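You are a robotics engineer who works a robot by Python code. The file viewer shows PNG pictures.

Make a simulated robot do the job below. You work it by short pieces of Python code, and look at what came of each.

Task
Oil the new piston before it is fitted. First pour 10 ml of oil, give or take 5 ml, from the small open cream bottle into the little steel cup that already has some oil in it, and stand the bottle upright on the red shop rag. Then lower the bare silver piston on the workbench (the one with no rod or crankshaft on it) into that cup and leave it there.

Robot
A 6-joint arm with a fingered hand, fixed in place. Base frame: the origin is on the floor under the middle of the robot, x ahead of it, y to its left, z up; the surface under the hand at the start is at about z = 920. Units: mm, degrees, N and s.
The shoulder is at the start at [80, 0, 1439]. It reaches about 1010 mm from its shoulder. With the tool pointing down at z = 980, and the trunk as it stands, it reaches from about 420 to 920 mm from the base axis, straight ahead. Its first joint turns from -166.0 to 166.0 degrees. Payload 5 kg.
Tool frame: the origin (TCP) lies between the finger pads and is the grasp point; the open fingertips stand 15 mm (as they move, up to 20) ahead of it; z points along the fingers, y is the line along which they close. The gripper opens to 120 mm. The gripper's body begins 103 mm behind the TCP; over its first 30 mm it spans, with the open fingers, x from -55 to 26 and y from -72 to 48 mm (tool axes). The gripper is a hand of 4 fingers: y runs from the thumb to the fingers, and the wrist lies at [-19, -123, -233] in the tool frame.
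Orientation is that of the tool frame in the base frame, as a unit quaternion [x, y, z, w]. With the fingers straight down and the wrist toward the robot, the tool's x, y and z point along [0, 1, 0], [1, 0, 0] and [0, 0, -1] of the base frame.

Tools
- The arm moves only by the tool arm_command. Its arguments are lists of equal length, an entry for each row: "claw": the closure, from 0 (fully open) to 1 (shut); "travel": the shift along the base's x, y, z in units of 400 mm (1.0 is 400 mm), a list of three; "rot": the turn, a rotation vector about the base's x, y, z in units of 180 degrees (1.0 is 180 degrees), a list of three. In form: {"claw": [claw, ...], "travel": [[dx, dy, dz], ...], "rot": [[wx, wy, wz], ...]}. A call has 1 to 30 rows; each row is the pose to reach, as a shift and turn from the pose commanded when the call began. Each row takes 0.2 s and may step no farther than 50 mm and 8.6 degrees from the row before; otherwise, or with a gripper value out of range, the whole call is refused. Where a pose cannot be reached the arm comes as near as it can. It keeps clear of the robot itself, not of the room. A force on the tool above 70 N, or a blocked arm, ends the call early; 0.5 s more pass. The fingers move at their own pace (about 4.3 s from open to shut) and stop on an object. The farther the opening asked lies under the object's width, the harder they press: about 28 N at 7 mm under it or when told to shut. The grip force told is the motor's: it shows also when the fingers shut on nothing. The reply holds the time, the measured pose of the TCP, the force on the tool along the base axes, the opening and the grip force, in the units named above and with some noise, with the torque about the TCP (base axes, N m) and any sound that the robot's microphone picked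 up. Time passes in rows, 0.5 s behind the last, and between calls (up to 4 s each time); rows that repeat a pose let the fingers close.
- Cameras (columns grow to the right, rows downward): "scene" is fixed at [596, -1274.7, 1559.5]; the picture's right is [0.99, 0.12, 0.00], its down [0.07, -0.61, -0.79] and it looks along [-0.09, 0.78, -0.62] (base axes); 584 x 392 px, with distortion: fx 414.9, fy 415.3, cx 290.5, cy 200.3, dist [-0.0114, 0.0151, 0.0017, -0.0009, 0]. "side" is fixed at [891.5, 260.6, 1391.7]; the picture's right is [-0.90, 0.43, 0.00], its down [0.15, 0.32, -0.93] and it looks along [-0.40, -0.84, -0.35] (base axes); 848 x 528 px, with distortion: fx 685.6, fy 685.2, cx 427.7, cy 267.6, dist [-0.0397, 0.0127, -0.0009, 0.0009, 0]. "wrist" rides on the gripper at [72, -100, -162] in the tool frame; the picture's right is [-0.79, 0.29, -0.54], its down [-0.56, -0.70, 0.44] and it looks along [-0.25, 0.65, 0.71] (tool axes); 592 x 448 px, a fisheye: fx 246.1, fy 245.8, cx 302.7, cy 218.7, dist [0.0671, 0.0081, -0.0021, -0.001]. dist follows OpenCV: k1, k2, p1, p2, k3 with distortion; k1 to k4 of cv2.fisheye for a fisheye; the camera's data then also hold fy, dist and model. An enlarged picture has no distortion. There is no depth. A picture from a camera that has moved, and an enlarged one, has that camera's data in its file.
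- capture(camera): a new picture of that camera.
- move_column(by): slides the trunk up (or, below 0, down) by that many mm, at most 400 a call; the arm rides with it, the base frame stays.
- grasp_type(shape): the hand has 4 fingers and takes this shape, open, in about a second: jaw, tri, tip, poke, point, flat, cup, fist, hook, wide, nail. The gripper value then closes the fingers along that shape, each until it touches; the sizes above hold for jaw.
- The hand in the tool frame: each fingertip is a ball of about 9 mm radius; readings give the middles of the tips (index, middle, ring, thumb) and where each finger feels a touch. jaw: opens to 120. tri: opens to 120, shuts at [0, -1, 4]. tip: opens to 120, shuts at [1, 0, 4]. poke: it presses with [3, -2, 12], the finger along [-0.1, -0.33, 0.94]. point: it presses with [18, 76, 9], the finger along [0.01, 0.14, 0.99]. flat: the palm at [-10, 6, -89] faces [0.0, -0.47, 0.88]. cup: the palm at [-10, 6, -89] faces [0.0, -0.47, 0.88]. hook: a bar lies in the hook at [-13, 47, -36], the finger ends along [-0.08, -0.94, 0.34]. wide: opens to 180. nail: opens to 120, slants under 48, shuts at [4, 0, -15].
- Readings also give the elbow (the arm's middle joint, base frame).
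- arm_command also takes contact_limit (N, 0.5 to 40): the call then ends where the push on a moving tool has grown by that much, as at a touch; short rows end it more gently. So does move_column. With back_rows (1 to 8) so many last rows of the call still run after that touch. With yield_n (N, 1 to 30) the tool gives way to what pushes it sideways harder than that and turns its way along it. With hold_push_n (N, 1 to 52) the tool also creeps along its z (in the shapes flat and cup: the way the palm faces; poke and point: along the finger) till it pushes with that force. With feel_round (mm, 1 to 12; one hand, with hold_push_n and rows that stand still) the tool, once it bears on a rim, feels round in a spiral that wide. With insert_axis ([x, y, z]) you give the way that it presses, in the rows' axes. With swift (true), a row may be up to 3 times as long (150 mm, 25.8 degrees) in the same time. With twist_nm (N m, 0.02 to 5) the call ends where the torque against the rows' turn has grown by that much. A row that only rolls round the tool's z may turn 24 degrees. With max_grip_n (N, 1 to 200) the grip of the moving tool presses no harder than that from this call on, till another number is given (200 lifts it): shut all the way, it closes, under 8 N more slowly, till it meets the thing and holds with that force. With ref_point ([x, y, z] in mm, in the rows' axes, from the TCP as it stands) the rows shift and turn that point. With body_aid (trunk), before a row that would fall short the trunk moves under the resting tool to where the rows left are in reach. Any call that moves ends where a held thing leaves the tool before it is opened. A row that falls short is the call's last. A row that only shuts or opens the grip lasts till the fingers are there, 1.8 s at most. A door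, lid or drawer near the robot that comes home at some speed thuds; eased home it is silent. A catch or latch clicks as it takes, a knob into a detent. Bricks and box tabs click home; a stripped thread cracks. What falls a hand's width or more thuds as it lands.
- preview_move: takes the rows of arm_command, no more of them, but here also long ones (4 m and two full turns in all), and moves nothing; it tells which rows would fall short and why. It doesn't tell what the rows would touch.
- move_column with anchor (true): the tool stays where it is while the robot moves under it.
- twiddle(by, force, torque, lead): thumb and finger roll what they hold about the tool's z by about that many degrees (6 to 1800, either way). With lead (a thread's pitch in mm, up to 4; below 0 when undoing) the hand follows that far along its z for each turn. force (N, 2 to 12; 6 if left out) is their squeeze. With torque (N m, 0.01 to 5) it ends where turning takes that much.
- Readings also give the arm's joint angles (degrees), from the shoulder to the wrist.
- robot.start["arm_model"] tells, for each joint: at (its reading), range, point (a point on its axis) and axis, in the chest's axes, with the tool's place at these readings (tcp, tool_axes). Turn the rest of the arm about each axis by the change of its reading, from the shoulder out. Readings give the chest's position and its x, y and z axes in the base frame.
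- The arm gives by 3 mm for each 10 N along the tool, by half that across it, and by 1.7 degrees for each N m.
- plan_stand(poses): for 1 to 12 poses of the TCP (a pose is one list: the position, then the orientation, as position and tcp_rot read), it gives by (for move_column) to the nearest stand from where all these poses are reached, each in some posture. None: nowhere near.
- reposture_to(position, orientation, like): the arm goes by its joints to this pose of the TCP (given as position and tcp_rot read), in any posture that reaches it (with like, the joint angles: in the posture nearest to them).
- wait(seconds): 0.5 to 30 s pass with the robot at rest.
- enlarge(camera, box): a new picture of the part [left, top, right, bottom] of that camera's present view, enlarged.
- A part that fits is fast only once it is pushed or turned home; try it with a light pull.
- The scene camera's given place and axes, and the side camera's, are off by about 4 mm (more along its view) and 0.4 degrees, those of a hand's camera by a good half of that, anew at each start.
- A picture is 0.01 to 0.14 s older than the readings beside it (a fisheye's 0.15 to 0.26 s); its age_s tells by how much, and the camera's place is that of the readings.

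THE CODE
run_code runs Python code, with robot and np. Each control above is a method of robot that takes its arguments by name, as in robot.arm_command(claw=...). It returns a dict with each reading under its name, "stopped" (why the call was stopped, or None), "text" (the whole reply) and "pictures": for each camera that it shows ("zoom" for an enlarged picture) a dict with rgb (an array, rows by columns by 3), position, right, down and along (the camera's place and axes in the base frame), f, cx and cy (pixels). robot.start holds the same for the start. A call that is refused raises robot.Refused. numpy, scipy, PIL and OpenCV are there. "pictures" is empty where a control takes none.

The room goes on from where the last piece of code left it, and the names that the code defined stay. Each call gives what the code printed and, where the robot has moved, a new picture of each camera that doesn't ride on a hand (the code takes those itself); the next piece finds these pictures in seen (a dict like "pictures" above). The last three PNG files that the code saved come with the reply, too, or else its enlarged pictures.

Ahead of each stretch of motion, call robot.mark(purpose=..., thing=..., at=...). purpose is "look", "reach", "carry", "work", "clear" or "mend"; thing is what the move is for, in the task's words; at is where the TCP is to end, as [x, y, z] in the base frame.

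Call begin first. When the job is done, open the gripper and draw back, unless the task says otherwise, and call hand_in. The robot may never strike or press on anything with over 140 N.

Request:
begin()

```text
The code runs in /workdir/runs/start0.
time: 0.0
position: [502.9, -508.3, 1157.0]
tcp_rot: [0.707, 0.707, 0.0, 0.0]
contact_force: [0.3, -0.7, -0.2]
ft_torque: [-0.01, 0.0, -0.02]
opening: 119.4
grasp_force: 0.0
shape: jaw
fingertips: [[7.6, 68.2, 4.1], [-14.0, 68.0, 4.9], [-35.5, 70.0, -0.8], [-0.2, -68.3, 1.9]]
joint angles: [60.4, 47.7, 0.0, 84.0, 33.4, -108.0, -43.1]
elbow: [241.1, -285.8, 1193.0]
trunk travel left (down, up): [-719.0, 121.0]
chest position: [0.2, -0.6, 1439.7]
chest axes: [[1.0, 0.0002, -0.0001], [-0.0002, 1.0, 0.0002], [0.0001, -0.0002, 1.0]]
at 0 s; pictures: scene, side
```

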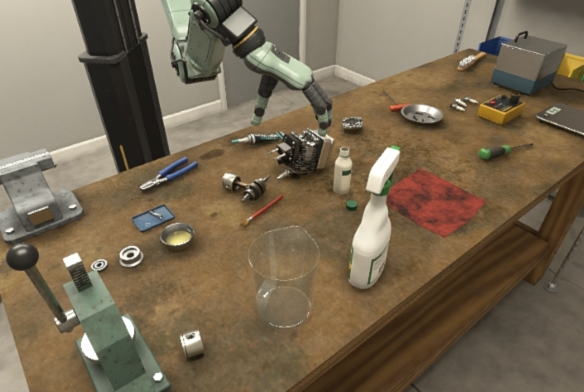

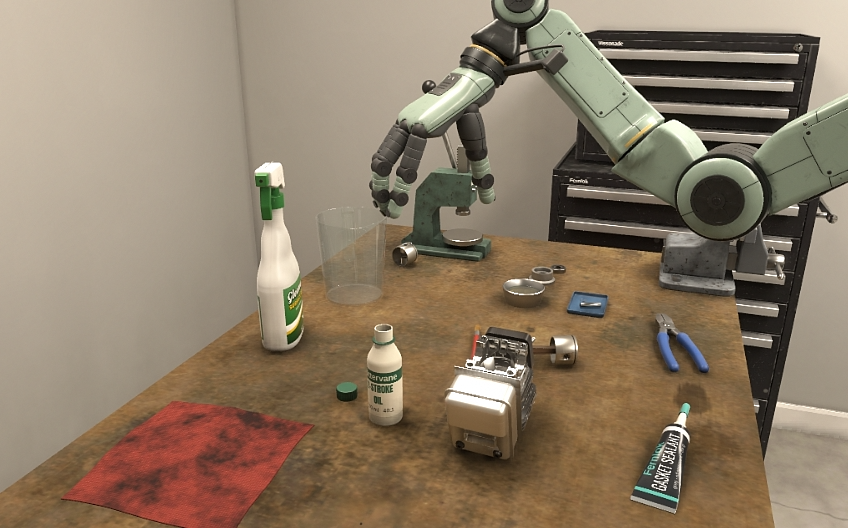

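```python
import json
print({k:(v if k!='pictures' else None) for k,v in robot.start.items()})
for k,p in robot.start['pictures'].items(): print(k,{a:b for a,b in p.items() if a!='rgb'})
from PIL import Image
def save(p,name):
    Image.fromarray(np.asarray(p['rgb']).astype('uint8')).save(name)
Z={}
def zoom(cam,box,name):
    r=robot.enlarge(camera=cam,box=box)
    p=list(r['pictures'].values())[0]; Z[name]=p; save(p,name+'.png')
    print(name,p['rgb'].shape,{a:b for a,b in p.items() if a!='rgb'})
    return p
zoom('side',[320,310,450,440],'sb')
zoom('scene',[305,135,380,210],'cb')
r=robot.capture(camera='wrist');w=r['pictures']['wrist'];save(w,'w0.png');print({a:b for a,b in w.items() if a!='rgb'})
```

```text
{'stopped': None, 'text': 'time: 0.0\nposition: [502.9, -508.3, 1157.0]\ntcp_rot: [0.707, 0.707, 0.0, 0.0]\ncontact_force: [0.3, -0.7, -0.2]\nft_torque: [-0.01, 0.0, -0.02]\nopening: 119.4\ngrasp_force: 0.0\nshape: jaw\nfingertips: [[7.6, 68.2, 4.1], [-14.0, 68.0, 4.9], [-35.5, 70.0, -0.8], [-0.2, -68.3, 1.9]]\njoint angles: [60.4, 47.7, 0.0, 84.0, 33.4, -108.0, -43.1]\nelbow: [241.1, -285.8, 1193.0]\ntrunk travel left (down, up): [-719.0, 121.0]\nchest position: [0.2, -0.6, 1439.7]\nchest axes: [[1.0, 0.0002, -0.0001], [-0.0002, 1.0, 0.0002], [0.0001, -0.0002, 1.0]]', 'time': 0.0, 'position': [502.9, -508.3, 1157.0], 'tcp_rot': [0.707, 0.707, 0.0, 0.0], 'contact_force': [0.3, -0.7, -0.2], 'ft_torque': [-0.01, 0.0, -0.02], 'opening': 119.4, 'grasp_force': 0.0, 'shape': 'jaw', 'fingertips': [[7.6, 68.2, 4.1], [-14.0, 68.0, 4.9], [-35.5, 70.0, -0.8], [-0.2, -68.3, 1.9]], 'joint angles': [60.4, 47.7, 0.0, 84.0, 33.4, -108.0, -43.1], 'elbow': [241.1, -285.8, 1193.0], 'trunk travel left (down, up)': [-719.0, 121.0], 'chest position': [0.2, -0.6, 1439.7], 'chest axes':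 [[1.0, 0.0002, -0.0001], [-0.0002, 1.0, 0.0002], [0.0001, -0.0002, 1.0]], 'pictures': None, 'arm_model': {'at': [60.39, 47.71, 0.0, 83.96, 33.38, -107.99, -43.07], 'range': [[-164.0, 164.0], [-66.0, 124.0], [0.0, 0.0], [2.0, 147.0], [-164.0, 164.0], [-115.0, 115.0], [-172.0, 172.0]], 'point': [[79.9, 0.3, 105.1], [79.9, 0.3, 0.1], [124.5, -78.3, -82.1], [241.6, -284.2, -245.2], [294.4, -377.2, -201.8], [379.7, -527.3, -48.1], [421.8, -527.3, -104.0]], 'axis': [[0.0001, -0.0002, -1.0], [-0.8694, -0.494, 0.0], [0.0, 0.0, 0.0], [-0.8694, -0.494, 0.0], [0.369, -0.6494, 0.665], [-0.5453, -0.7306, -0.4109], [0.6019, -0.0001, -0.7986]], 'slides': [False, False, False, False, False, False, False], 'tcp': [502.6, -507.9, -281.1], 'tool_axes': [[0.0, 1.0, -0.0002], [1.0, 0.0, 0.0001], [0.0001, -0.0002, -1.0]]}}
scene {'position': array([  596. , -1274.7,  1559.5]), 'right': array([0.993 , 0.1183, 0.    ]), 'down': array([ 0.0732, -0.6142, -0.7858]), 'along': array([-0.093 ,  0.7802, -0.6185]), 'f': 414.9, 'cx': 290.5, 'cy': 200.3, 'fy': 415.3, 'dist': array([-0.0114,  0.0151,  0.0017, -0.0009,  0.    ]), 'model': 'radial', 'age_s': 0.029}
wrist {'position': array([ 403.4, -436.1, 1319.9]), 'right': array([ 0.2882, -0.7899,  0.5413]), 'down': array([-0.7006, -0.5592, -0.4432]), 'along': array([ 0.6529, -0.2515, -0.7145]), 'f': 246.1, 'cx': 302.7, 'cy': 218.7, 'fy': 245.8, 'dist': array([ 0.0671,  0.0081, -0.0021, -0.001 ]), 'model': 'fisheye', 'age_s': 0.189}
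side {'position': array([ 891.5,  260.6, 1391.7]), 'right': array([-0.9015,  0.4327,  0.    ]), 'down': array([ 0.1536,  0.32  , -0.9349]), 'along': array([-0.4045, -0.8428, -0.3549]), 'f': 685.6, 'cx': 427.7, 'cy': 267.6, 'fy': 685.2, 'dist': array([-0.0397,  0.0127, -0.0009,  0.0009,  0.    ]), 'model': 'radial', 'age_s': 0.041}
sb (527, 848, 3) {'position': array([ 891.5,  260.6, 1391.7]), 'right': array([-0.9015,  0.4327,  0.    ]), 'down': array([ 0.1536,  0.32  , -0.9349]), 'along': array([-0.4045, -0.8428, -0.3549]), 'f': 2761.1, 'cx': 596.8, 'cy': -171.0, 'age_s': 0.041}
cb (391, 584, 3) {'position': array([  596. , -1274.7,  1559.5]), 'right': array([0.993 , 0.1183, 0.    ]), 'down': array([ 0.0732, -0.6142, -0.7858]), 'along': array([-0.093 ,  0.7802, -0.6185]), 'f': 2163.4, 'cx': 20.4, 'cy': 340.8, 'age_s': 0.029}
{'position': array([ 403.4, -436.1, 1319.9]), 'right': array([ 0.2882, -0.7899,  0.5413]), 'down': array([-0.7006, -0.5592, -0.4432]), 'along': array([ 0.6529, -0.2515, -0.7145]), 'f': 246.1, 'cx': 302.7, 'cy': 218.7, 'fy': 245.8, 'dist': array([ 0.0671,  0.0081, -0.0021, -0.001 ]), 'model': 'fisheye', 'age_s': 0.189}
at 0 s; pictures: sb.png, cb.png, w0.png
```

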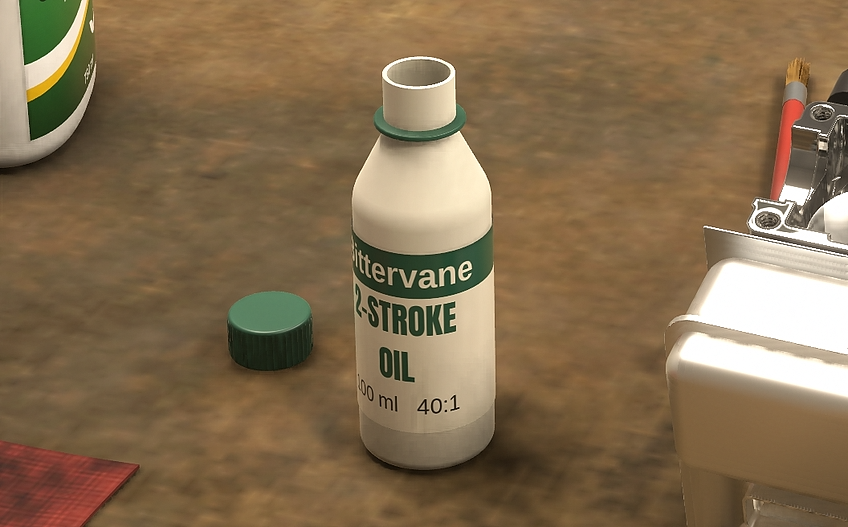

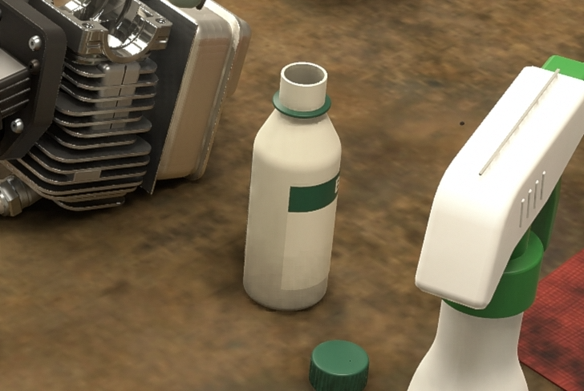

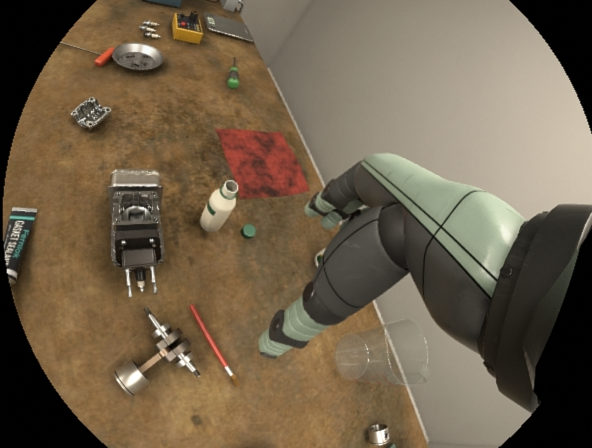

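```python
zoom('side',[470,255,580,325],'sc')
zoom('scene',[150,215,206,260],'cc')
zoom('side',[370,230,440,280],'sp')
```

```text
sc (527, 848, 3) {'position': array([ 891.5,  260.6, 1391.7]), 'right': array([-0.9015,  0.4327,  0.    ]), 'down': array([ 0.1536,  0.32  , -0.9349]), 'along': array([-0.4045, -0.8428, -0.3549]), 'f': 5143.9, 'cx': -306.9, 'cy': 94.7, 'age_s': 0.041}
cc (391, 584, 3) {'position': array([  596. , -1274.7,  1559.5]), 'right': array([0.993 , 0.1183, 0.    ]), 'down': array([ 0.0732, -0.6142, -0.7858]), 'along': array([-0.093 ,  0.7802, -0.6185]), 'f': 3606.9, 'cx': 1269.5, 'cy': -126.8, 'age_s': 0.029}
sp (527, 848, 3) {'position': array([ 891.5,  260.6, 1391.7]), 'right': array([-0.9015,  0.4327,  0.    ]), 'down': array([ 0.1536,  0.32  , -0.9349]), 'along': array([-0.4045, -0.8428, -0.3549]), 'f': 7216.9, 'cx': 663.0, 'cy': 396.3, 'age_s': 0.041}
at 0 s; pictures: sc.png, cc.png, sp.png
```

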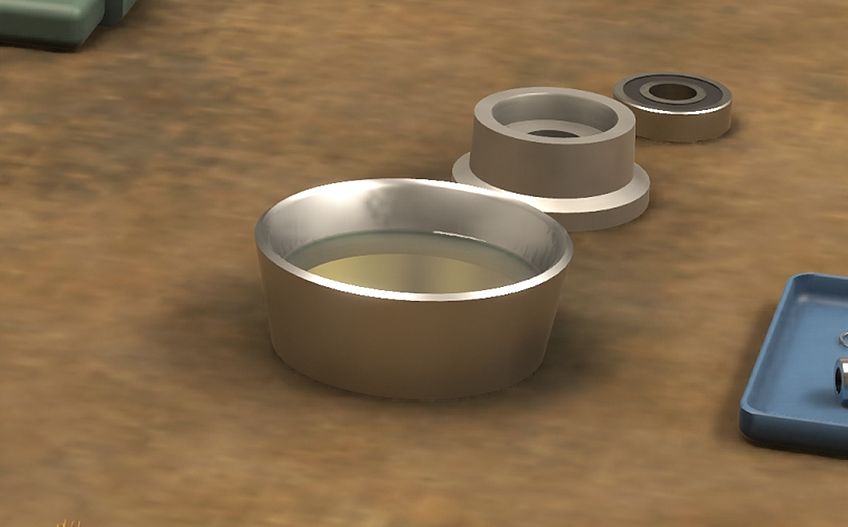

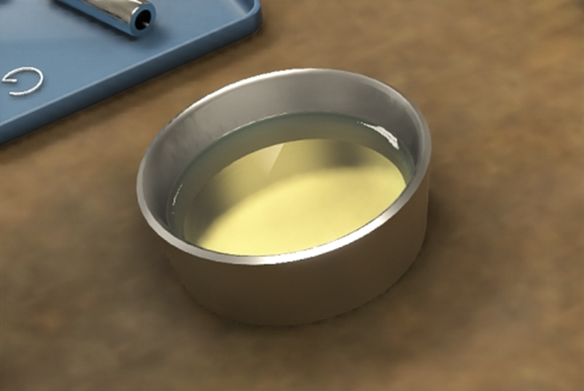

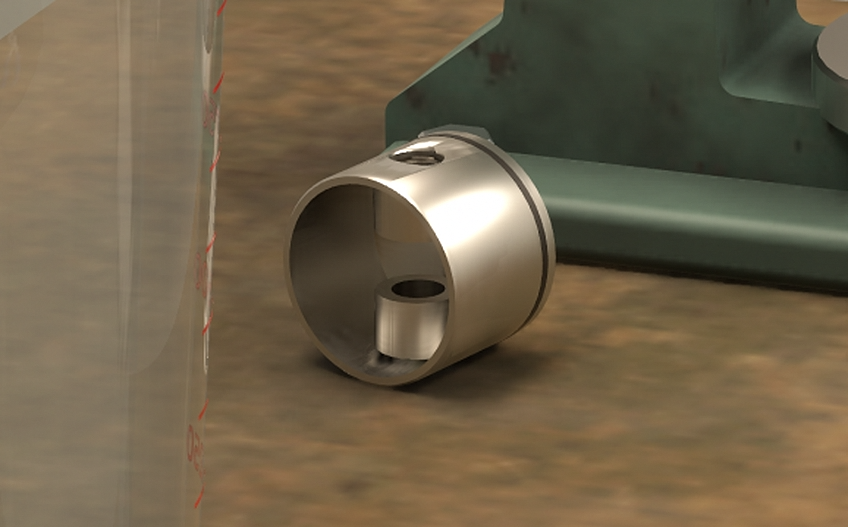

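```python
zoom('scene',[165,322,220,366],'cp')
zoom('scene',[0,200,330,392],'cw')
zoom('side',[300,0,640,300],'sh')
```

```text
cp (391, 584, 3) {'position': array([  596. , -1274.7,  1559.5]), 'right': array([0.993 , 0.1183, 0.    ]), 'down': array([ 0.0732, -0.6142, -0.7858]), 'along': array([-0.093 ,  0.7802, -0.6185]), 'f': 3695.2, 'cx': 1164.1, 'cy': -1081.6, 'age_s': 0.029}
cw (391, 584, 3) {'position': array([  596. , -1274.7,  1559.5]), 'right': array([0.993 , 0.1183, 0.    ]), 'down': array([ 0.0732, -0.6142, -0.7858]), 'along': array([-0.093 ,  0.7802, -0.6185]), 'f': 734.0, 'cx': 513.9, 'cy': 34.1, 'age_s': 0.029}
sh (527, 848, 3) {'position': array([ 891.5,  260.6, 1391.7]), 'right': array([-0.9015,  0.4327,  0.    ]), 'down': array([ 0.1536,  0.32  , -0.9349]), 'along': array([-0.4045, -0.8428, -0.3549]), 'f': 1194.8, 'cx': 349.7, 'cy': 470.0, 'age_s': 0.041}
at 0 s; pictures: cp.png, cw.png, sh.png
```

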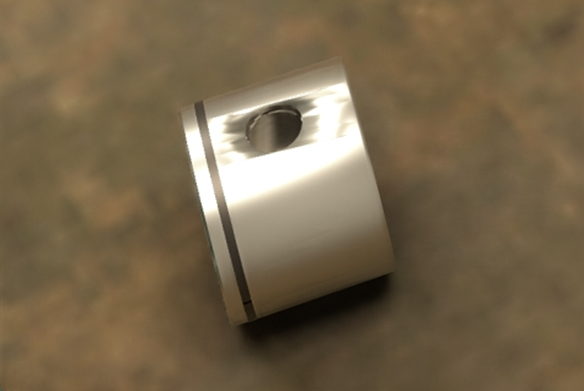

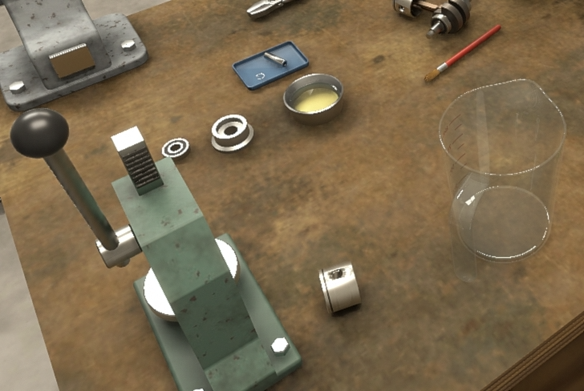

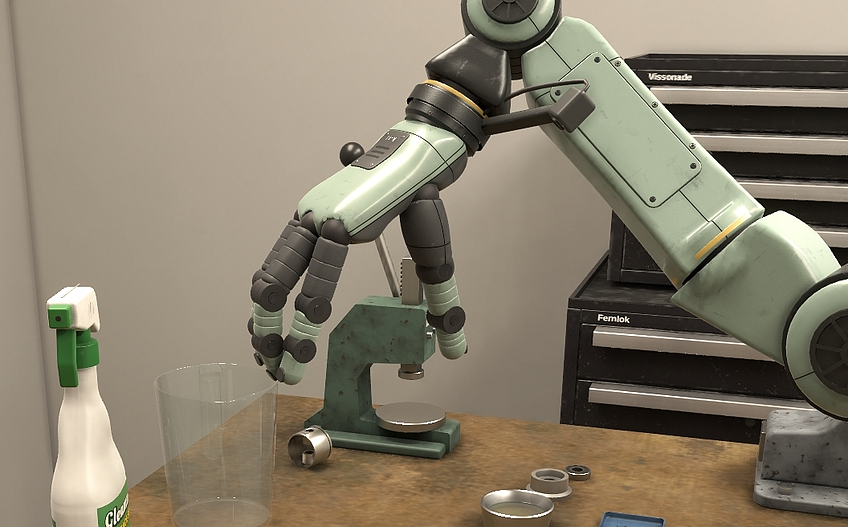

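```python
import cv2
from scipy.spatial.transform import Rotation as Rot
from scipy.optimize import least_squares
np.set_printoptions(precision=2,suppress=True,linewidth=150)
S0=robot.start['pictures']
def axes(p): 
    return np.array([p['right'],p['down'],p['along']],float)
def ray(p,u,v):
    K=np.array([[p['f'],0,p['cx']],[0,p.get('fy',p['f']),p['cy']],[0,0,1.]])
    pt=np.array([[[u,v]]],float)
    if p.get('model')=='fisheye': x=cv2.fisheye.undistortPoints(pt,K,np.array(p['dist'],float))[0,0]
    elif p.get('dist') is not None: x=cv2.undistortPoints(pt,K,np.array(p['dist'],float))[0,0]
    else: x=np.array([(u-K[0,2])/K[0,0],(v-K[1,2])/K[1,1]])
    d=axes(p).T@np.array([x[0],x[1],1.]); return np.array(p['position'],float),d/np.linalg.norm(d)
def proj(p,X):
    X=np.atleast_2d(np.array(X,float)); c=(X-p['position'])@axes(p).T
    K=np.array([[p['f'],0,p['cx']],[0,p.get('fy',p['f']),p['cy']],[0,0,1.]])
    if p.get('model')=='fisheye':
        r=np.hypot(c[:,0],c[:,1]); th=np.arctan2(r,c[:,2]); k=p['dist']
        td=th*(1+k[0]*th**2+k[1]*th**4+k[2]*th**6+k[3]*th**8)
        return np.c_[K[0,0]*td*c[:,0]/r+K[0,2],K[1,1]*td*c[:,1]/r+K[1,2]]
    d=np.array(p['dist'],float) if p.get('dist') is not None else np.zeros(5)
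    return cv2.projectPoints(c,np.zeros(3),np.zeros(3),K,d)[0][:,0]
def onz(p,u,v,z):
    o,d=ray(p,u,v); return o+d*(z-o[2])/d[2]
def tri(*obs):
    A=np.zeros((3,3));b=np.zeros(3);R=[]
    for p,u,v in obs:
        o,d=ray(p,u,v);M=np.eye(3)-np.outer(d,d);A+=M;b+=M@o;R.append((o,M))
    X=np.linalg.solve(A,b); return X,[round(float(np.linalg.norm(M@(X-o))),1) for o,M in R]
print('mouth',tri((Z['sb'],419,72),(Z['cb'],303.5,74)), tri((Z['sb'],419,72),(Z['cb'],303.5,74),(w,230.5,186)))
print('cap top',tri((Z['sb'],270,312),(Z['cb'],339,357)))
print('cup rim',tri((Z['sc'],414,240),(Z['cc'],284,166)))
print('piston hole',tri((Z['sp'],417,157),(Z['cp'],274,128)))
print('spray top',tri((S0['side'],266,166),(S0['scene'],391,150)))
print('beaker top',tri((S0['side'],352,216),(S0['scene'],283,252)))
print('beaker bot',tri((S0['side'],355,293),(S0['scene'],284,304)))
print('press knob',tri((S0['side'],430,88),(S0['scene'],22,257)))
print('ram top',tri((S0['side'],462,147),(S0['scene'],72,259)))
for a,b in [((176,402),(486,202)),((314,425),(449,237)),((62,498),(421,169))]:
    print('rag',tri((S0['side'],*a),(S0['scene'],*b)))
```

```text
mouth (array([ 624.6 , -412.17, 1042.79]), [1.0, 1.0]) (array([ 625.09, -413.77, 1043.55]), [1.6, 1.6, 1.9])
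cap top (array([ 650.94, -480.11,  933.52]), [1.1, 1.1])
cup rim (array([ 273.59, -646.14,  944.72]), [0.5, 0.5])
piston hole (array([ 385.44, -897.82,  959.7 ]), [0.5, 0.5])
spray top (array([ 693.85, -655.05, 1192.58]), [0.3, 0.3])
beaker top (array([ 526.71, -790.88, 1065.  ]), [1.0, 1.0])
beaker bot (array([ 527.21, -788.9 ,  925.65]), [1.5, 1.5])
press knob (array([  279.35, -1003.92,  1242.51]), [0.3, 0.3])
ram top (array([ 251.13, -913.65, 1139.35]), [3.3, 3.3])
rag (array([ 901.02, -497.64,  974.32]), [44.7, 44.7])
rag (array([ 787.51, -509.47,  895.04]), [93.7, 93.7])
rag (array([ 903.98, -323.04,  961.46]), [73.7, 73.7])
at 0 s; pictures: none, as the robot has not moved
```

```python
for a in [(176,402),(314,425),(62,498),(245,520)]: print('rag side',onz(S0['side'],*a,922))
for a in [(486,202),(449,237),(421,169),(386,195)]: print('rag scene',onz(S0['scene'],*a,922))
def circ(c,r,n=120,ax=(0,0,1)):
    ax=np.array(ax,float);ax/=np.linalg.norm(ax)
    a=np.cross(ax,[1,0,0]) if abs(ax[0])<.9 else np.cross(ax,[0,1,0]);a/=np.linalg.norm(a);b=np.cross(ax,a)
    t=np.linspace(0,2*np.pi,n);return np.array(c)+r*(np.outer(np.cos(t),a)+np.outer(np.sin(t),b))
def overlay(p,curves,name,s=2,crop=None):
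    im=cv2.resize(np.asarray(p['rgb']).astype('uint8'),None,fx=s,fy=s,interpolation=cv2.INTER_CUBIC)
    cols=[(255,0,0),(0,255,0),(0,120,255),(255,0,255),(0,255,255),(255,255,0)]
    for i,c in enumerate(curves):
        for u,v in proj(p,c): 
            if abs(u)<5000 and abs(v)<5000: cv2.circle(im,(int(round((u+.5)*s-.5)),int(round((v+.5)*s-.5))),1,cols[i%6],-1)
    if crop: im=im[crop[1]*s:crop[3]*s,crop[0]*s:crop[2]*s]
    Image.fromarray(im).save(name)
# bottle in side camera
m=onz(Z['sb'],419,72,1042.8);print(m)
prof=[(1042.8,10.5),(1042.8,9.3),(1026,13.3),(1019,11),(1003,20.6),(925,20.6),(921,18)]
overlay(Z['sb'],[circ([m[0],m[1],z],r,60) for z,r in prof],'o1.png',2,[300,30,560,500])
m2=onz(Z['cb'],303.5,74,1042.8);print(m2)
overlay(Z['cb'],[circ([m2[0],m2[1],z],r,60) for z,r in prof],'o2.png',3,[200,40,400,330])
zoom('side',[355,370,415,430],'sb2')
```

```text
rag side [ 856.29 -556.96  922.  ]
rag side [ 711.28 -431.78  922.  ]
rag side [ 986.84 -413.35  922.  ]
rag side [ 821.43 -301.13  922.  ]
rag scene [ 982.35 -419.31  922.  ]
rag scene [ 868.13 -559.89  922.  ]
rag scene [ 840.57 -289.44  922.  ]
rag scene [ 737.36 -420.32  922.  ]
[ 625.8  -411.78 1042.8 ]
[ 623.65 -411.45 1042.8 ]
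sb2 (527, 848, 3) {'position': array([ 891.5,  260.6, 1391.7]), 'right': array([-0.9 ,  0.43,  0.  ]), 'down': array([ 0.15,  0.32, -0.93]), 'along': array([-0.4 , -0.84, -0.35]), 'f': 5977.4, 'cx': 797.5, 'cy': -894.6, 'age_s': 0.041}
at 0 s; pictures: o1.png, o2.png, sb2.png
```

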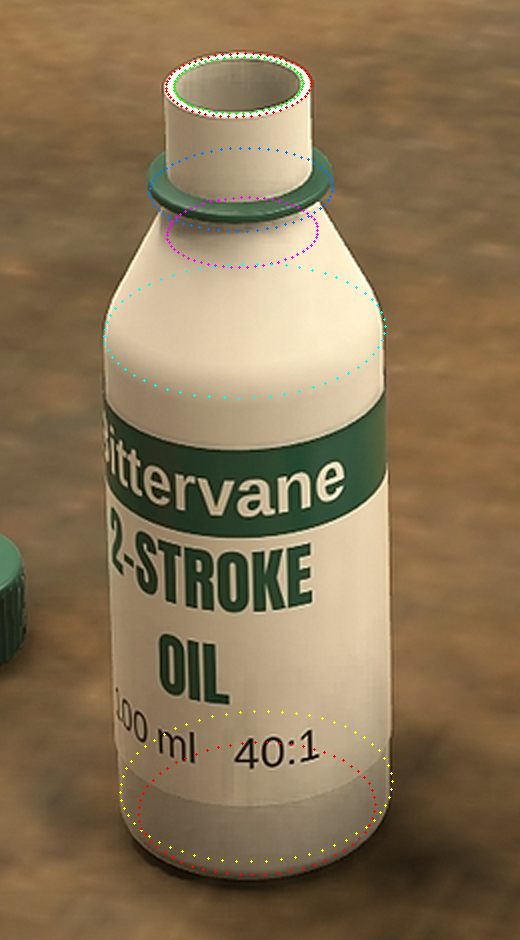

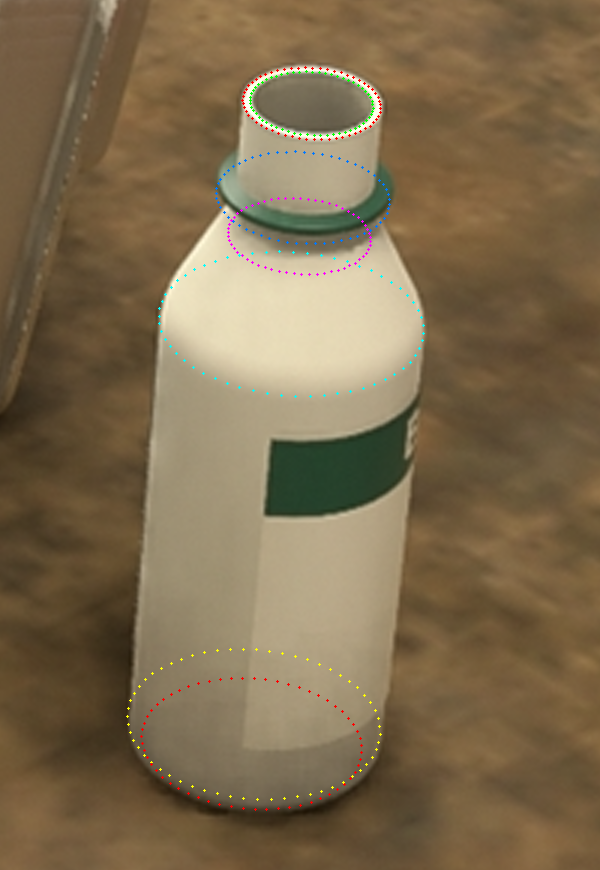

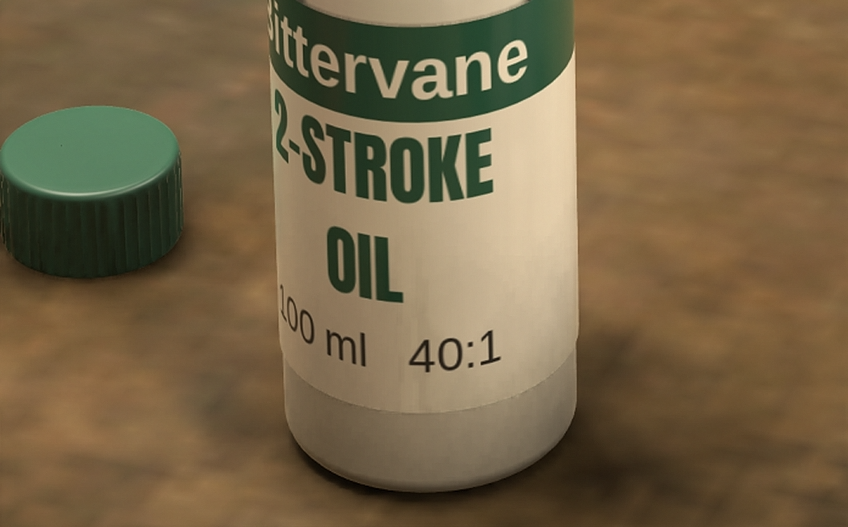

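```python
def fitc(p,pts,x0,free):
    # fit horizontal circle: params cx,cy,z,r
    x0=np.array(x0,float)
    def f(x):
        y=x0.copy();y[free]=x
        return [np.hypot(*(onz(p,u,v,y[2])[:2]-y[:2]))-y[3] for u,v in pts]
    s=least_squares(f,x0[free]);y=x0.copy();y[free]=s.x;return y,np.round(s.fun,2)
def up(p,box,s,name):
    im=np.asarray(p['rgb']).astype('uint8')[box[1]:box[3],box[0]:box[2]]
    Image.fromarray(cv2.resize(im,None,fx=s,fy=s,interpolation=cv2.INTER_CUBIC)).save(name)
c1=onz(Z['sc'],414,239.5,944.7);c2=onz(Z['cc'],284,165,944.7);print(c1,c2)
def cupc(c): return [circ([c[0],c[1],944.7],35.7),circ([c[0],c[1],944.7],33.7),circ([c[0],c[1],932],31.3),circ([c[0],c[1],920],31.5)]
overlay(Z['sc'],cupc(c1),'o1.png',3,[240,160,590,420])
overlay(Z['cc'],cupc(c2),'o2.png',3,[120,50,450,340])
up(Z['cc'],[120,50,450,340],3,'o3.png')
```

```text
[ 274.13 -645.97  944.7 ] [ 272.96 -645.37  944.7 ]
at 0 s; pictures: o1.png, o2.png, o3.png
```

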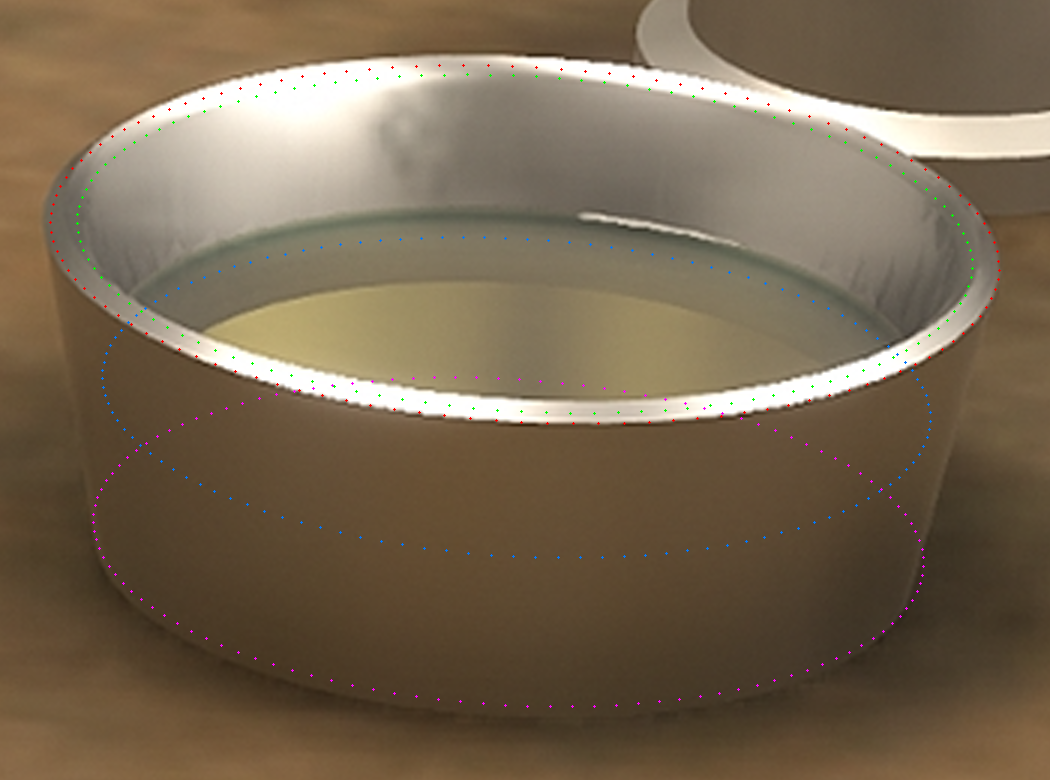

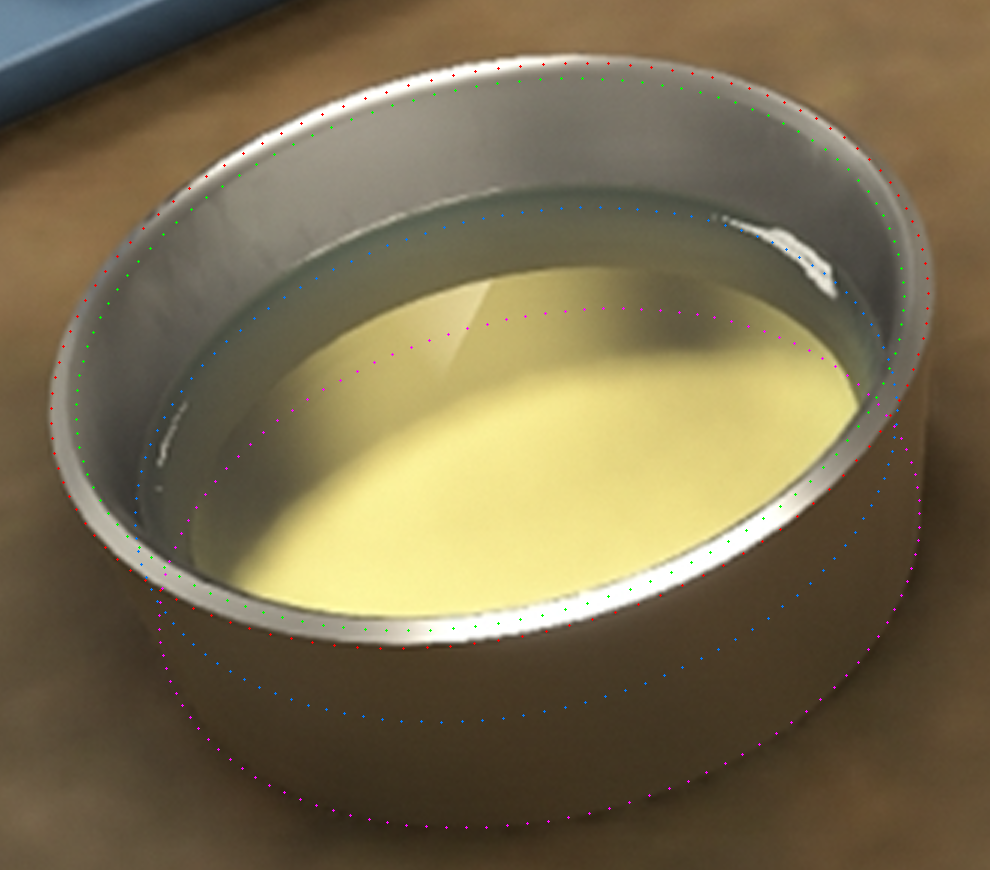

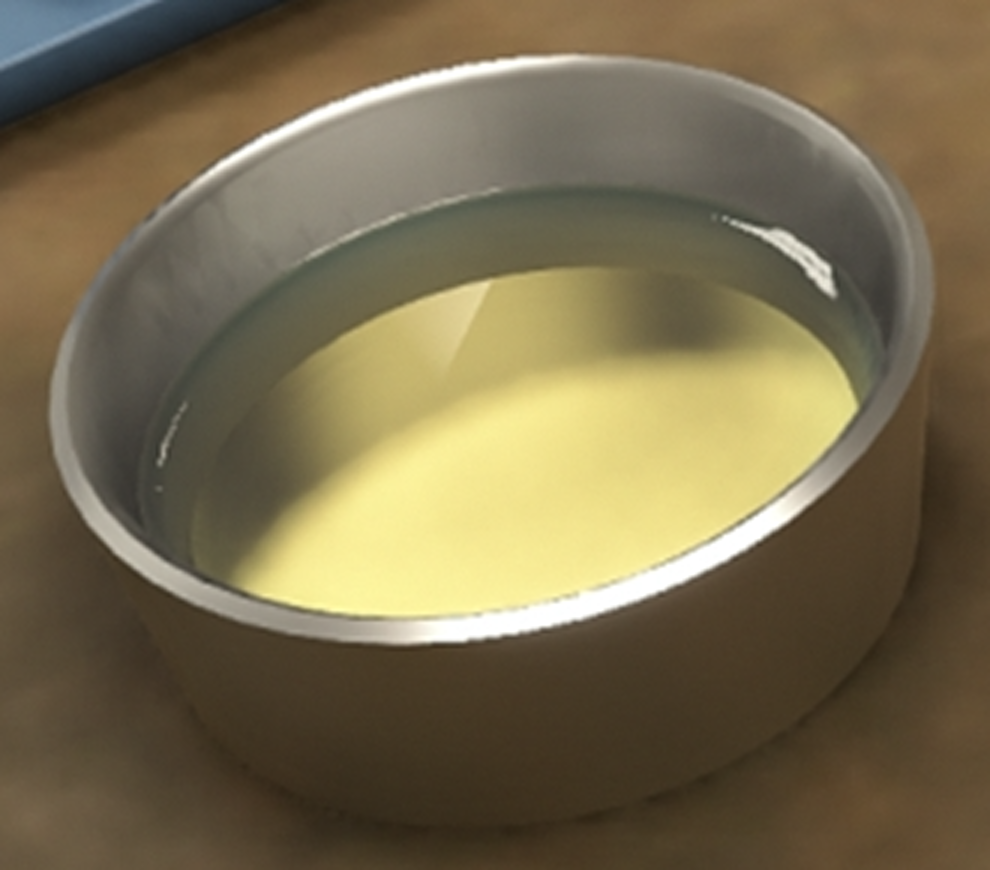

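```python
def ortho(p,z,name,xr=(-150,1050),yr=(-1150,50),res=1.2):
    xs=np.arange(xr[0],xr[1],res);ys=np.arange(yr[1],yr[0],-res)
    X,Y=np.meshgrid(xs,ys);P=np.c_[X.ravel(),Y.ravel(),np.full(X.size,z)]
    uv=proj(p,P).astype('float32').reshape(*X.shape,2)
    im=cv2.remap(np.asarray(p['rgb']).astype('uint8'),uv[...,0],uv[...,1],cv2.INTER_CUBIC)
    for x in range(int(np.ceil(xr[0]/100))*100,xr[1],100):
        u=int((x-xr[0])/res);cv2.line(im,(u,0),(u,im.shape[0]),(0,255,255),1);cv2.putText(im,str(x),(u+2,12),0,.4,(255,255,0))
    for y in range(int(np.ceil(yr[0]/100))*100,yr[1],100):
        v=int((yr[1]-y)/res);cv2.line(im,(0,v),(im.shape[1],v),(0,255,255),1);cv2.putText(im,str(y),(2,v-2),0,.4,(255,255,0))
    Image.fromarray(im).save(name);return im
ortho(S0['scene'],920,'o1.png')
zoom('side',[430,300,600,470],'se')
zoom('scene',[210,115,360,215],'ce')
```

```text
se (527, 848, 3) {'position': array([ 891.5,  260.6, 1391.7]), 'right': array([-0.9 ,  0.43,  0.  ]), 'down': array([ 0.15,  0.32, -0.93]), 'along': array([-0.4 , -0.84, -0.35]), 'f': 2107.3, 'cx': 154.2, 'cy': -99.7, 'age_s': 0.041}
ce (391, 584, 3) {'position': array([  596. , -1274.7,  1559.5]), 'right': array([0.99, 0.12, 0.  ]), 'down': array([ 0.07, -0.61, -0.79]), 'along': array([-0.09,  0.78, -0.62]), 'f': 1613.6, 'cx': 313.2, 'cy': 333.3, 'age_s': 0.029}
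at 0 s; pictures: o1.png, se.png, ce.png
```

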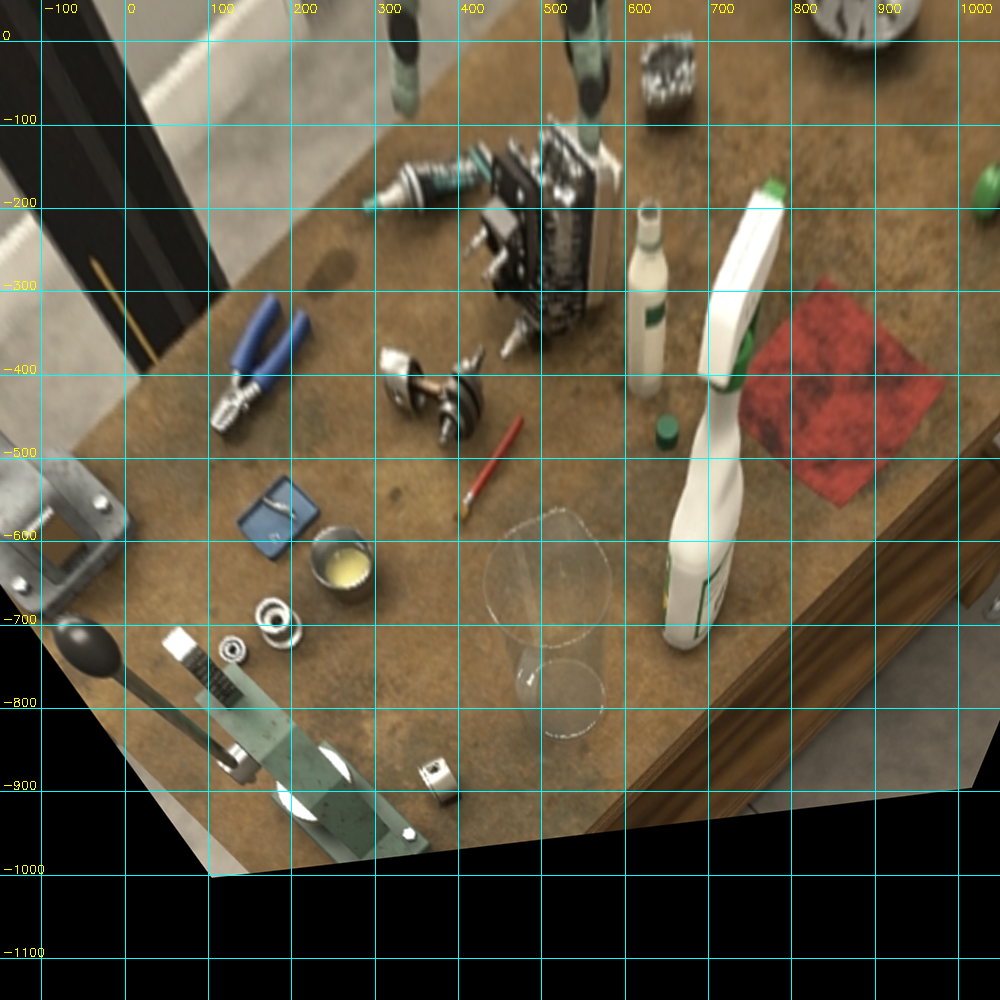

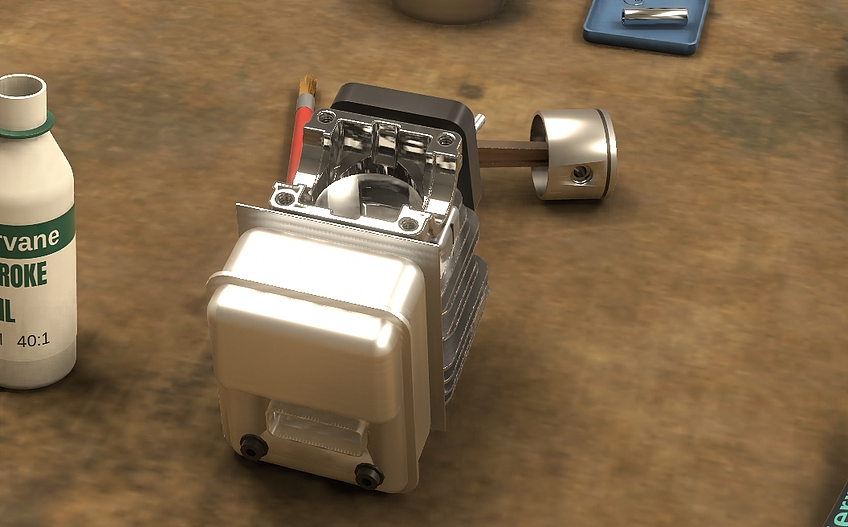

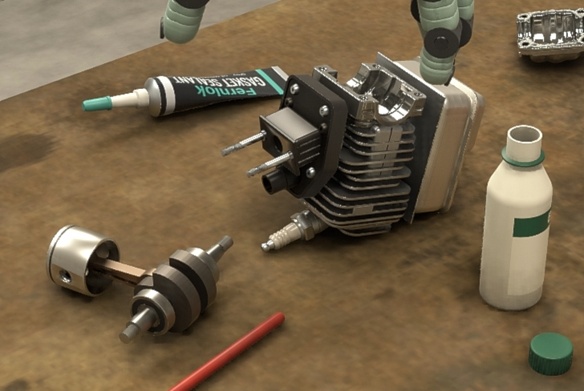

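```python
for a,b in [((326,117),(367,91)),((326,117),(368,127)),((285,197),(412,96)),((410,224),(369,68)),((446,139),(322,72)),((237,204),(444,94)),((438,243),(378,54)),((481,120),(224,152))]:
    print(a,b,tri((Z['se'],*a),(Z['ce'],*b)))
for a in [(405,493),(228,458),(445,430)]: print('muffler base',onz(Z['se'],*a,922))
zoom('side',[390,70,520,270],'spr')
zoom('scene',[0,235,215,392],'cpr')
r=robot.enlarge(camera='wrist',box=[90,150,290,310]);p=list(r['pictures'].values())[0];Z['we']=p;save(p,'we.png');print({a:b for a,b in p.items() if a!='rgb'})
```

```text
(326, 117) (367, 91) (array([ 522.73, -355.27, 1033.59]), [1.3, 1.3])
(326, 117) (368, 127) (array([ 519.47, -372.28, 1021.17]), [5.7, 5.7])
(285, 197) (412, 96) (array([ 551.8 , -332.25, 1018.23]), [2.2, 2.2])
(410, 224) (369, 68) (array([ 520.04, -297.05, 1017.53]), [2.6, 2.6])
(446, 139) (322, 72) (array([ 489.06, -325.93, 1029.84]), [0.3, 0.3])
(237, 204) (444, 94) (array([ 572.63, -330.98, 1020.72]), [1.9, 1.9])
(438, 243) (378, 54) (array([ 522.86, -277.65, 1019.39]), [0.6, 0.6])
(481, 120) (224, 152) (array([ 431.65, -384.56,  998.88]), [0.8, 0.8])
muffler base [ 535.27 -272.54  922.  ]
muffler base [ 583.14 -318.77  922.  ]
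muffler base [ 501.11 -298.88  922.  ]
spr (527, 848, 3) {'position': array([ 891.5,  260.6, 1391.7]), 'right': array([-0.9 ,  0.43,  0.  ]), 'down': array([ 0.15,  0.32, -0.93]), 'along': array([-0.4 , -0.84, -0.35]), 'f': 1799.7, 'cx': 352.0, 'cy': 520.3, 'age_s': 0.041}
cpr (391, 584, 3) {'position': array([  596. , -1274.7,  1559.5]), 'right': array([0.99, 0.12, 0.  ]), 'down': array([ 0.07, -0.61, -0.79]), 'along': array([-0.09,  0.78, -0.62]), 'f': 1034.9, 'cx': 748.1, 'cy': -85.8, 'age_s': 0.029}
{'position': array([ 403.4, -436.1, 1319.9]), 'right': array([ 0.29, -0.79,  0.54]), 'down': array([-0.7 , -0.56, -0.44]), 'along': array([ 0.65, -0.25, -0.71]), 'f': 546.7, 'cx': 620.1, 'cy': 260.7, 'age_s': 0.189}
at 0 s; pictures: spr.png, cpr.png, we.png
```

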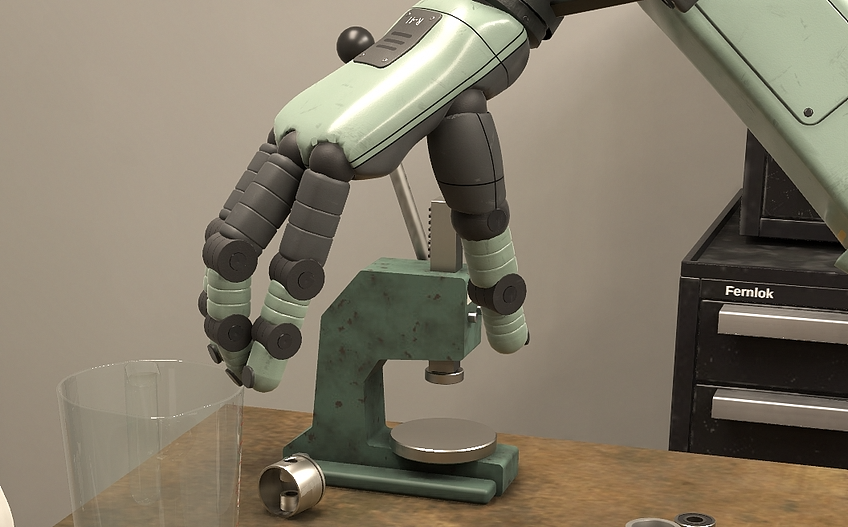

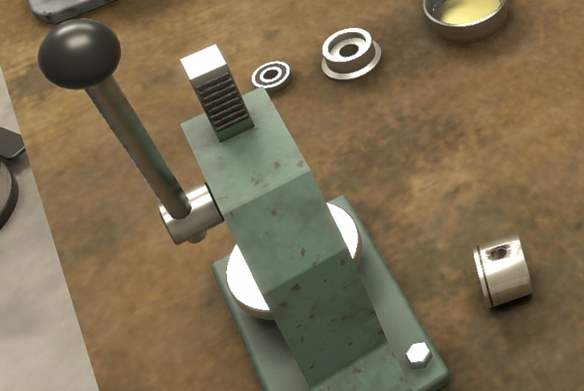

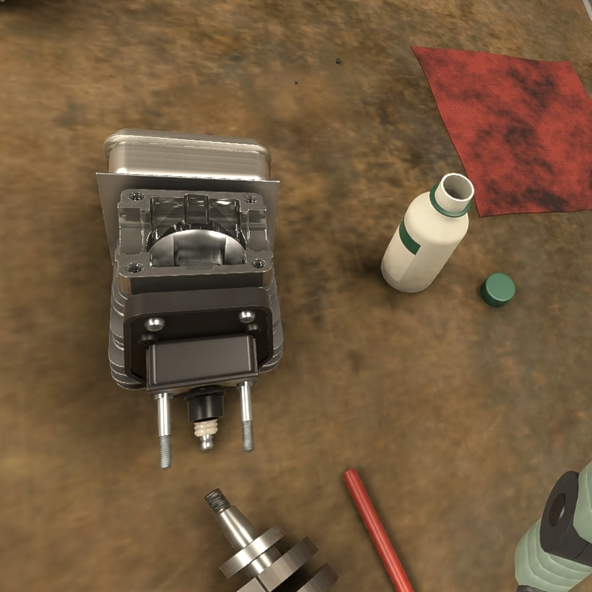

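```python
AM=robot.start['arm_model'];J=[0,1,3,4,5,6]
q0=np.array(AM['at'])[J];PT=np.array(AM['point'])[J];AX=np.array(AM['axis'])[J];AX/=np.linalg.norm(AX,axis=1)[:,None];RG=np.array(AM['range'])[J]
tcp0=np.array(AM['tcp']);R0=Rot.from_matrix(np.array(AM['tool_axes']).T).as_matrix()
def rv(a,th):
    K=np.array([[0,-a[2],a[1]],[a[2],0,-a[0]],[-a[1],a[0],0]]);th=np.radians(th);return np.eye(3)+np.sin(th)*K+(1-np.cos(th))*K@K
def fk(q,h=1439.7):
    R=np.eye(3);t=np.array([0.2,-.6,h]);pts=[]
    for i in range(6):
        pts.append(R@PT[i]+t)
        Ri=rv(AX[i],q[i]-q0[i]);t=t+R@(PT[i]-Ri@PT[i]);R=R@Ri
    return R@tcp0+t,R@R0,np.array(pts)
def ik(P,R,qs,h=1439.7):
    def f(q):
        p,r,_=fk(q,h);return np.r_[p-P,200*Rot.from_matrix(r@R.T).as_rotvec()]
    s=least_squares(f,np.clip(qs,RG[:,0]+.01,RG[:,1]-.01),bounds=(RG[:,0],RG[:,1]),max_nfev=40,xtol=1e-6,ftol=1e-6)
    return s.x,np.linalg.norm(s.fun)
def seg(a,b,r1,r2=None,n=None):
    a=np.array(a,float);b=np.array(b,float);r2=r1 if r2 is None else r2
    n=n or max(2,int(np.linalg.norm(b-a)/(0.6*min(r1,r2)))+1)
    t=np.linspace(0,1,n)[:,None];return np.c_[a+(b-a)*t,r1+(r2-r1)*t]
def hand(op=120):
    k=op/120;S=[seg((-19,-123,-233),(-19,-81,-177),45,38),seg((-19,-81,-177),(-19,-62,-155),38,33)]
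    for x in(-35,-15,5):S.append(seg((x*.8-4,-50,-150),(x,20,-105),21,20))
    for x,xk in((8,12),(-14,-15),(-36,-42)):
        y=9+60*k
        S+= [seg((xk,25,-100),(xk,38+28*k,-52),15,16),seg((xk,38+28*k,-52),(x,22+50*k,-20),14),seg((x,22+50*k,-20),(x,y,4),13,9.5)]
    S+=[seg((0,-50,-135),(0,-42-16*k,-75),22,16),seg((0,-42-16*k,-75),(0,-24-42*k,-28),14),seg((0,-24-42*k,-28),(0,-10-60*k,3),13,9.5)]
    S+=[seg((72,-104,-168),(72,-104,-169),24),seg((20,-80,-177),(72,-104,-175),12)]
    return np.vstack(S)
def body(q,h,H):
    p,R,pts=fk(q,h)
    A=np.c_[H[:,:3]@R.T+p,H[:,3]]
    B=np.vstack([seg(pts[1],pts[2],60,65),seg(pts[2],pts[3],65,55),seg(pts[3],pts[4],55,45)])
    return A,B
def draw(p,Sp,name):
    im=np.asarray(p['rgb']).astype('uint8').copy()
    uv=proj(p,Sp[:,:3]);d=(Sp[:,:3]-p['position'])@np.array(p['along'])
    for (u,v),r,dd in zip(uv,Sp[:,3],d): cv2.circle(im,(int(u),int(v)),int(r*p['f']/dd),(255,0,0),1)
    Image.fromarray(im).save(name)
A,B=body(q0,1439.7,hand())
draw(Z['sh'],np.vstack([A,B]),'o1.png')
zoom('scene',[150,0,360,140],'ch');draw(Z['ch'],np.vstack([A,B]),'o2.png')
for a,b in [((466,277),(264,90)),((362,268),(310,172)),((321,314),(348,251)),((437,203),(215,45)),((492,484),(343,197))]: print(tri((Z['spr'],*a),(Z['cpr'],*b)))
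print(onz(Z['cpr'],449,378,935),onz(Z['cpr'],418,353,942))
```

```text
ch (391, 584, 3) {'position': array([  596. , -1274.7,  1559.5]), 'right': array([0.99, 0.12, 0.  ]), 'down': array([ 0.07, -0.61, -0.79]), 'along': array([-0.09,  0.78, -0.62]), 'f': 1150.2, 'cx': 390.3, 'cy': 557.8, 'age_s': 0.029}
(array([ 250.74, -882.73, 1086.25]), [1.9, 1.9])
(array([ 307.96, -939.63, 1087.67]), [1.0, 1.0])
(array([ 331.22, -962.7 , 1049.75]), [0.5, 0.5])
(array([ 257.38, -906.92, 1142.89]), [5.4, 5.4])
(array([ 245.5 , -847.42,  933.54]), [3.3, 3.3])
[ 372.63 -971.83  935.  ] [ 350.28 -961.92  942.  ]
at 0 s; pictures: o1.png, ch.png, o2.png
```

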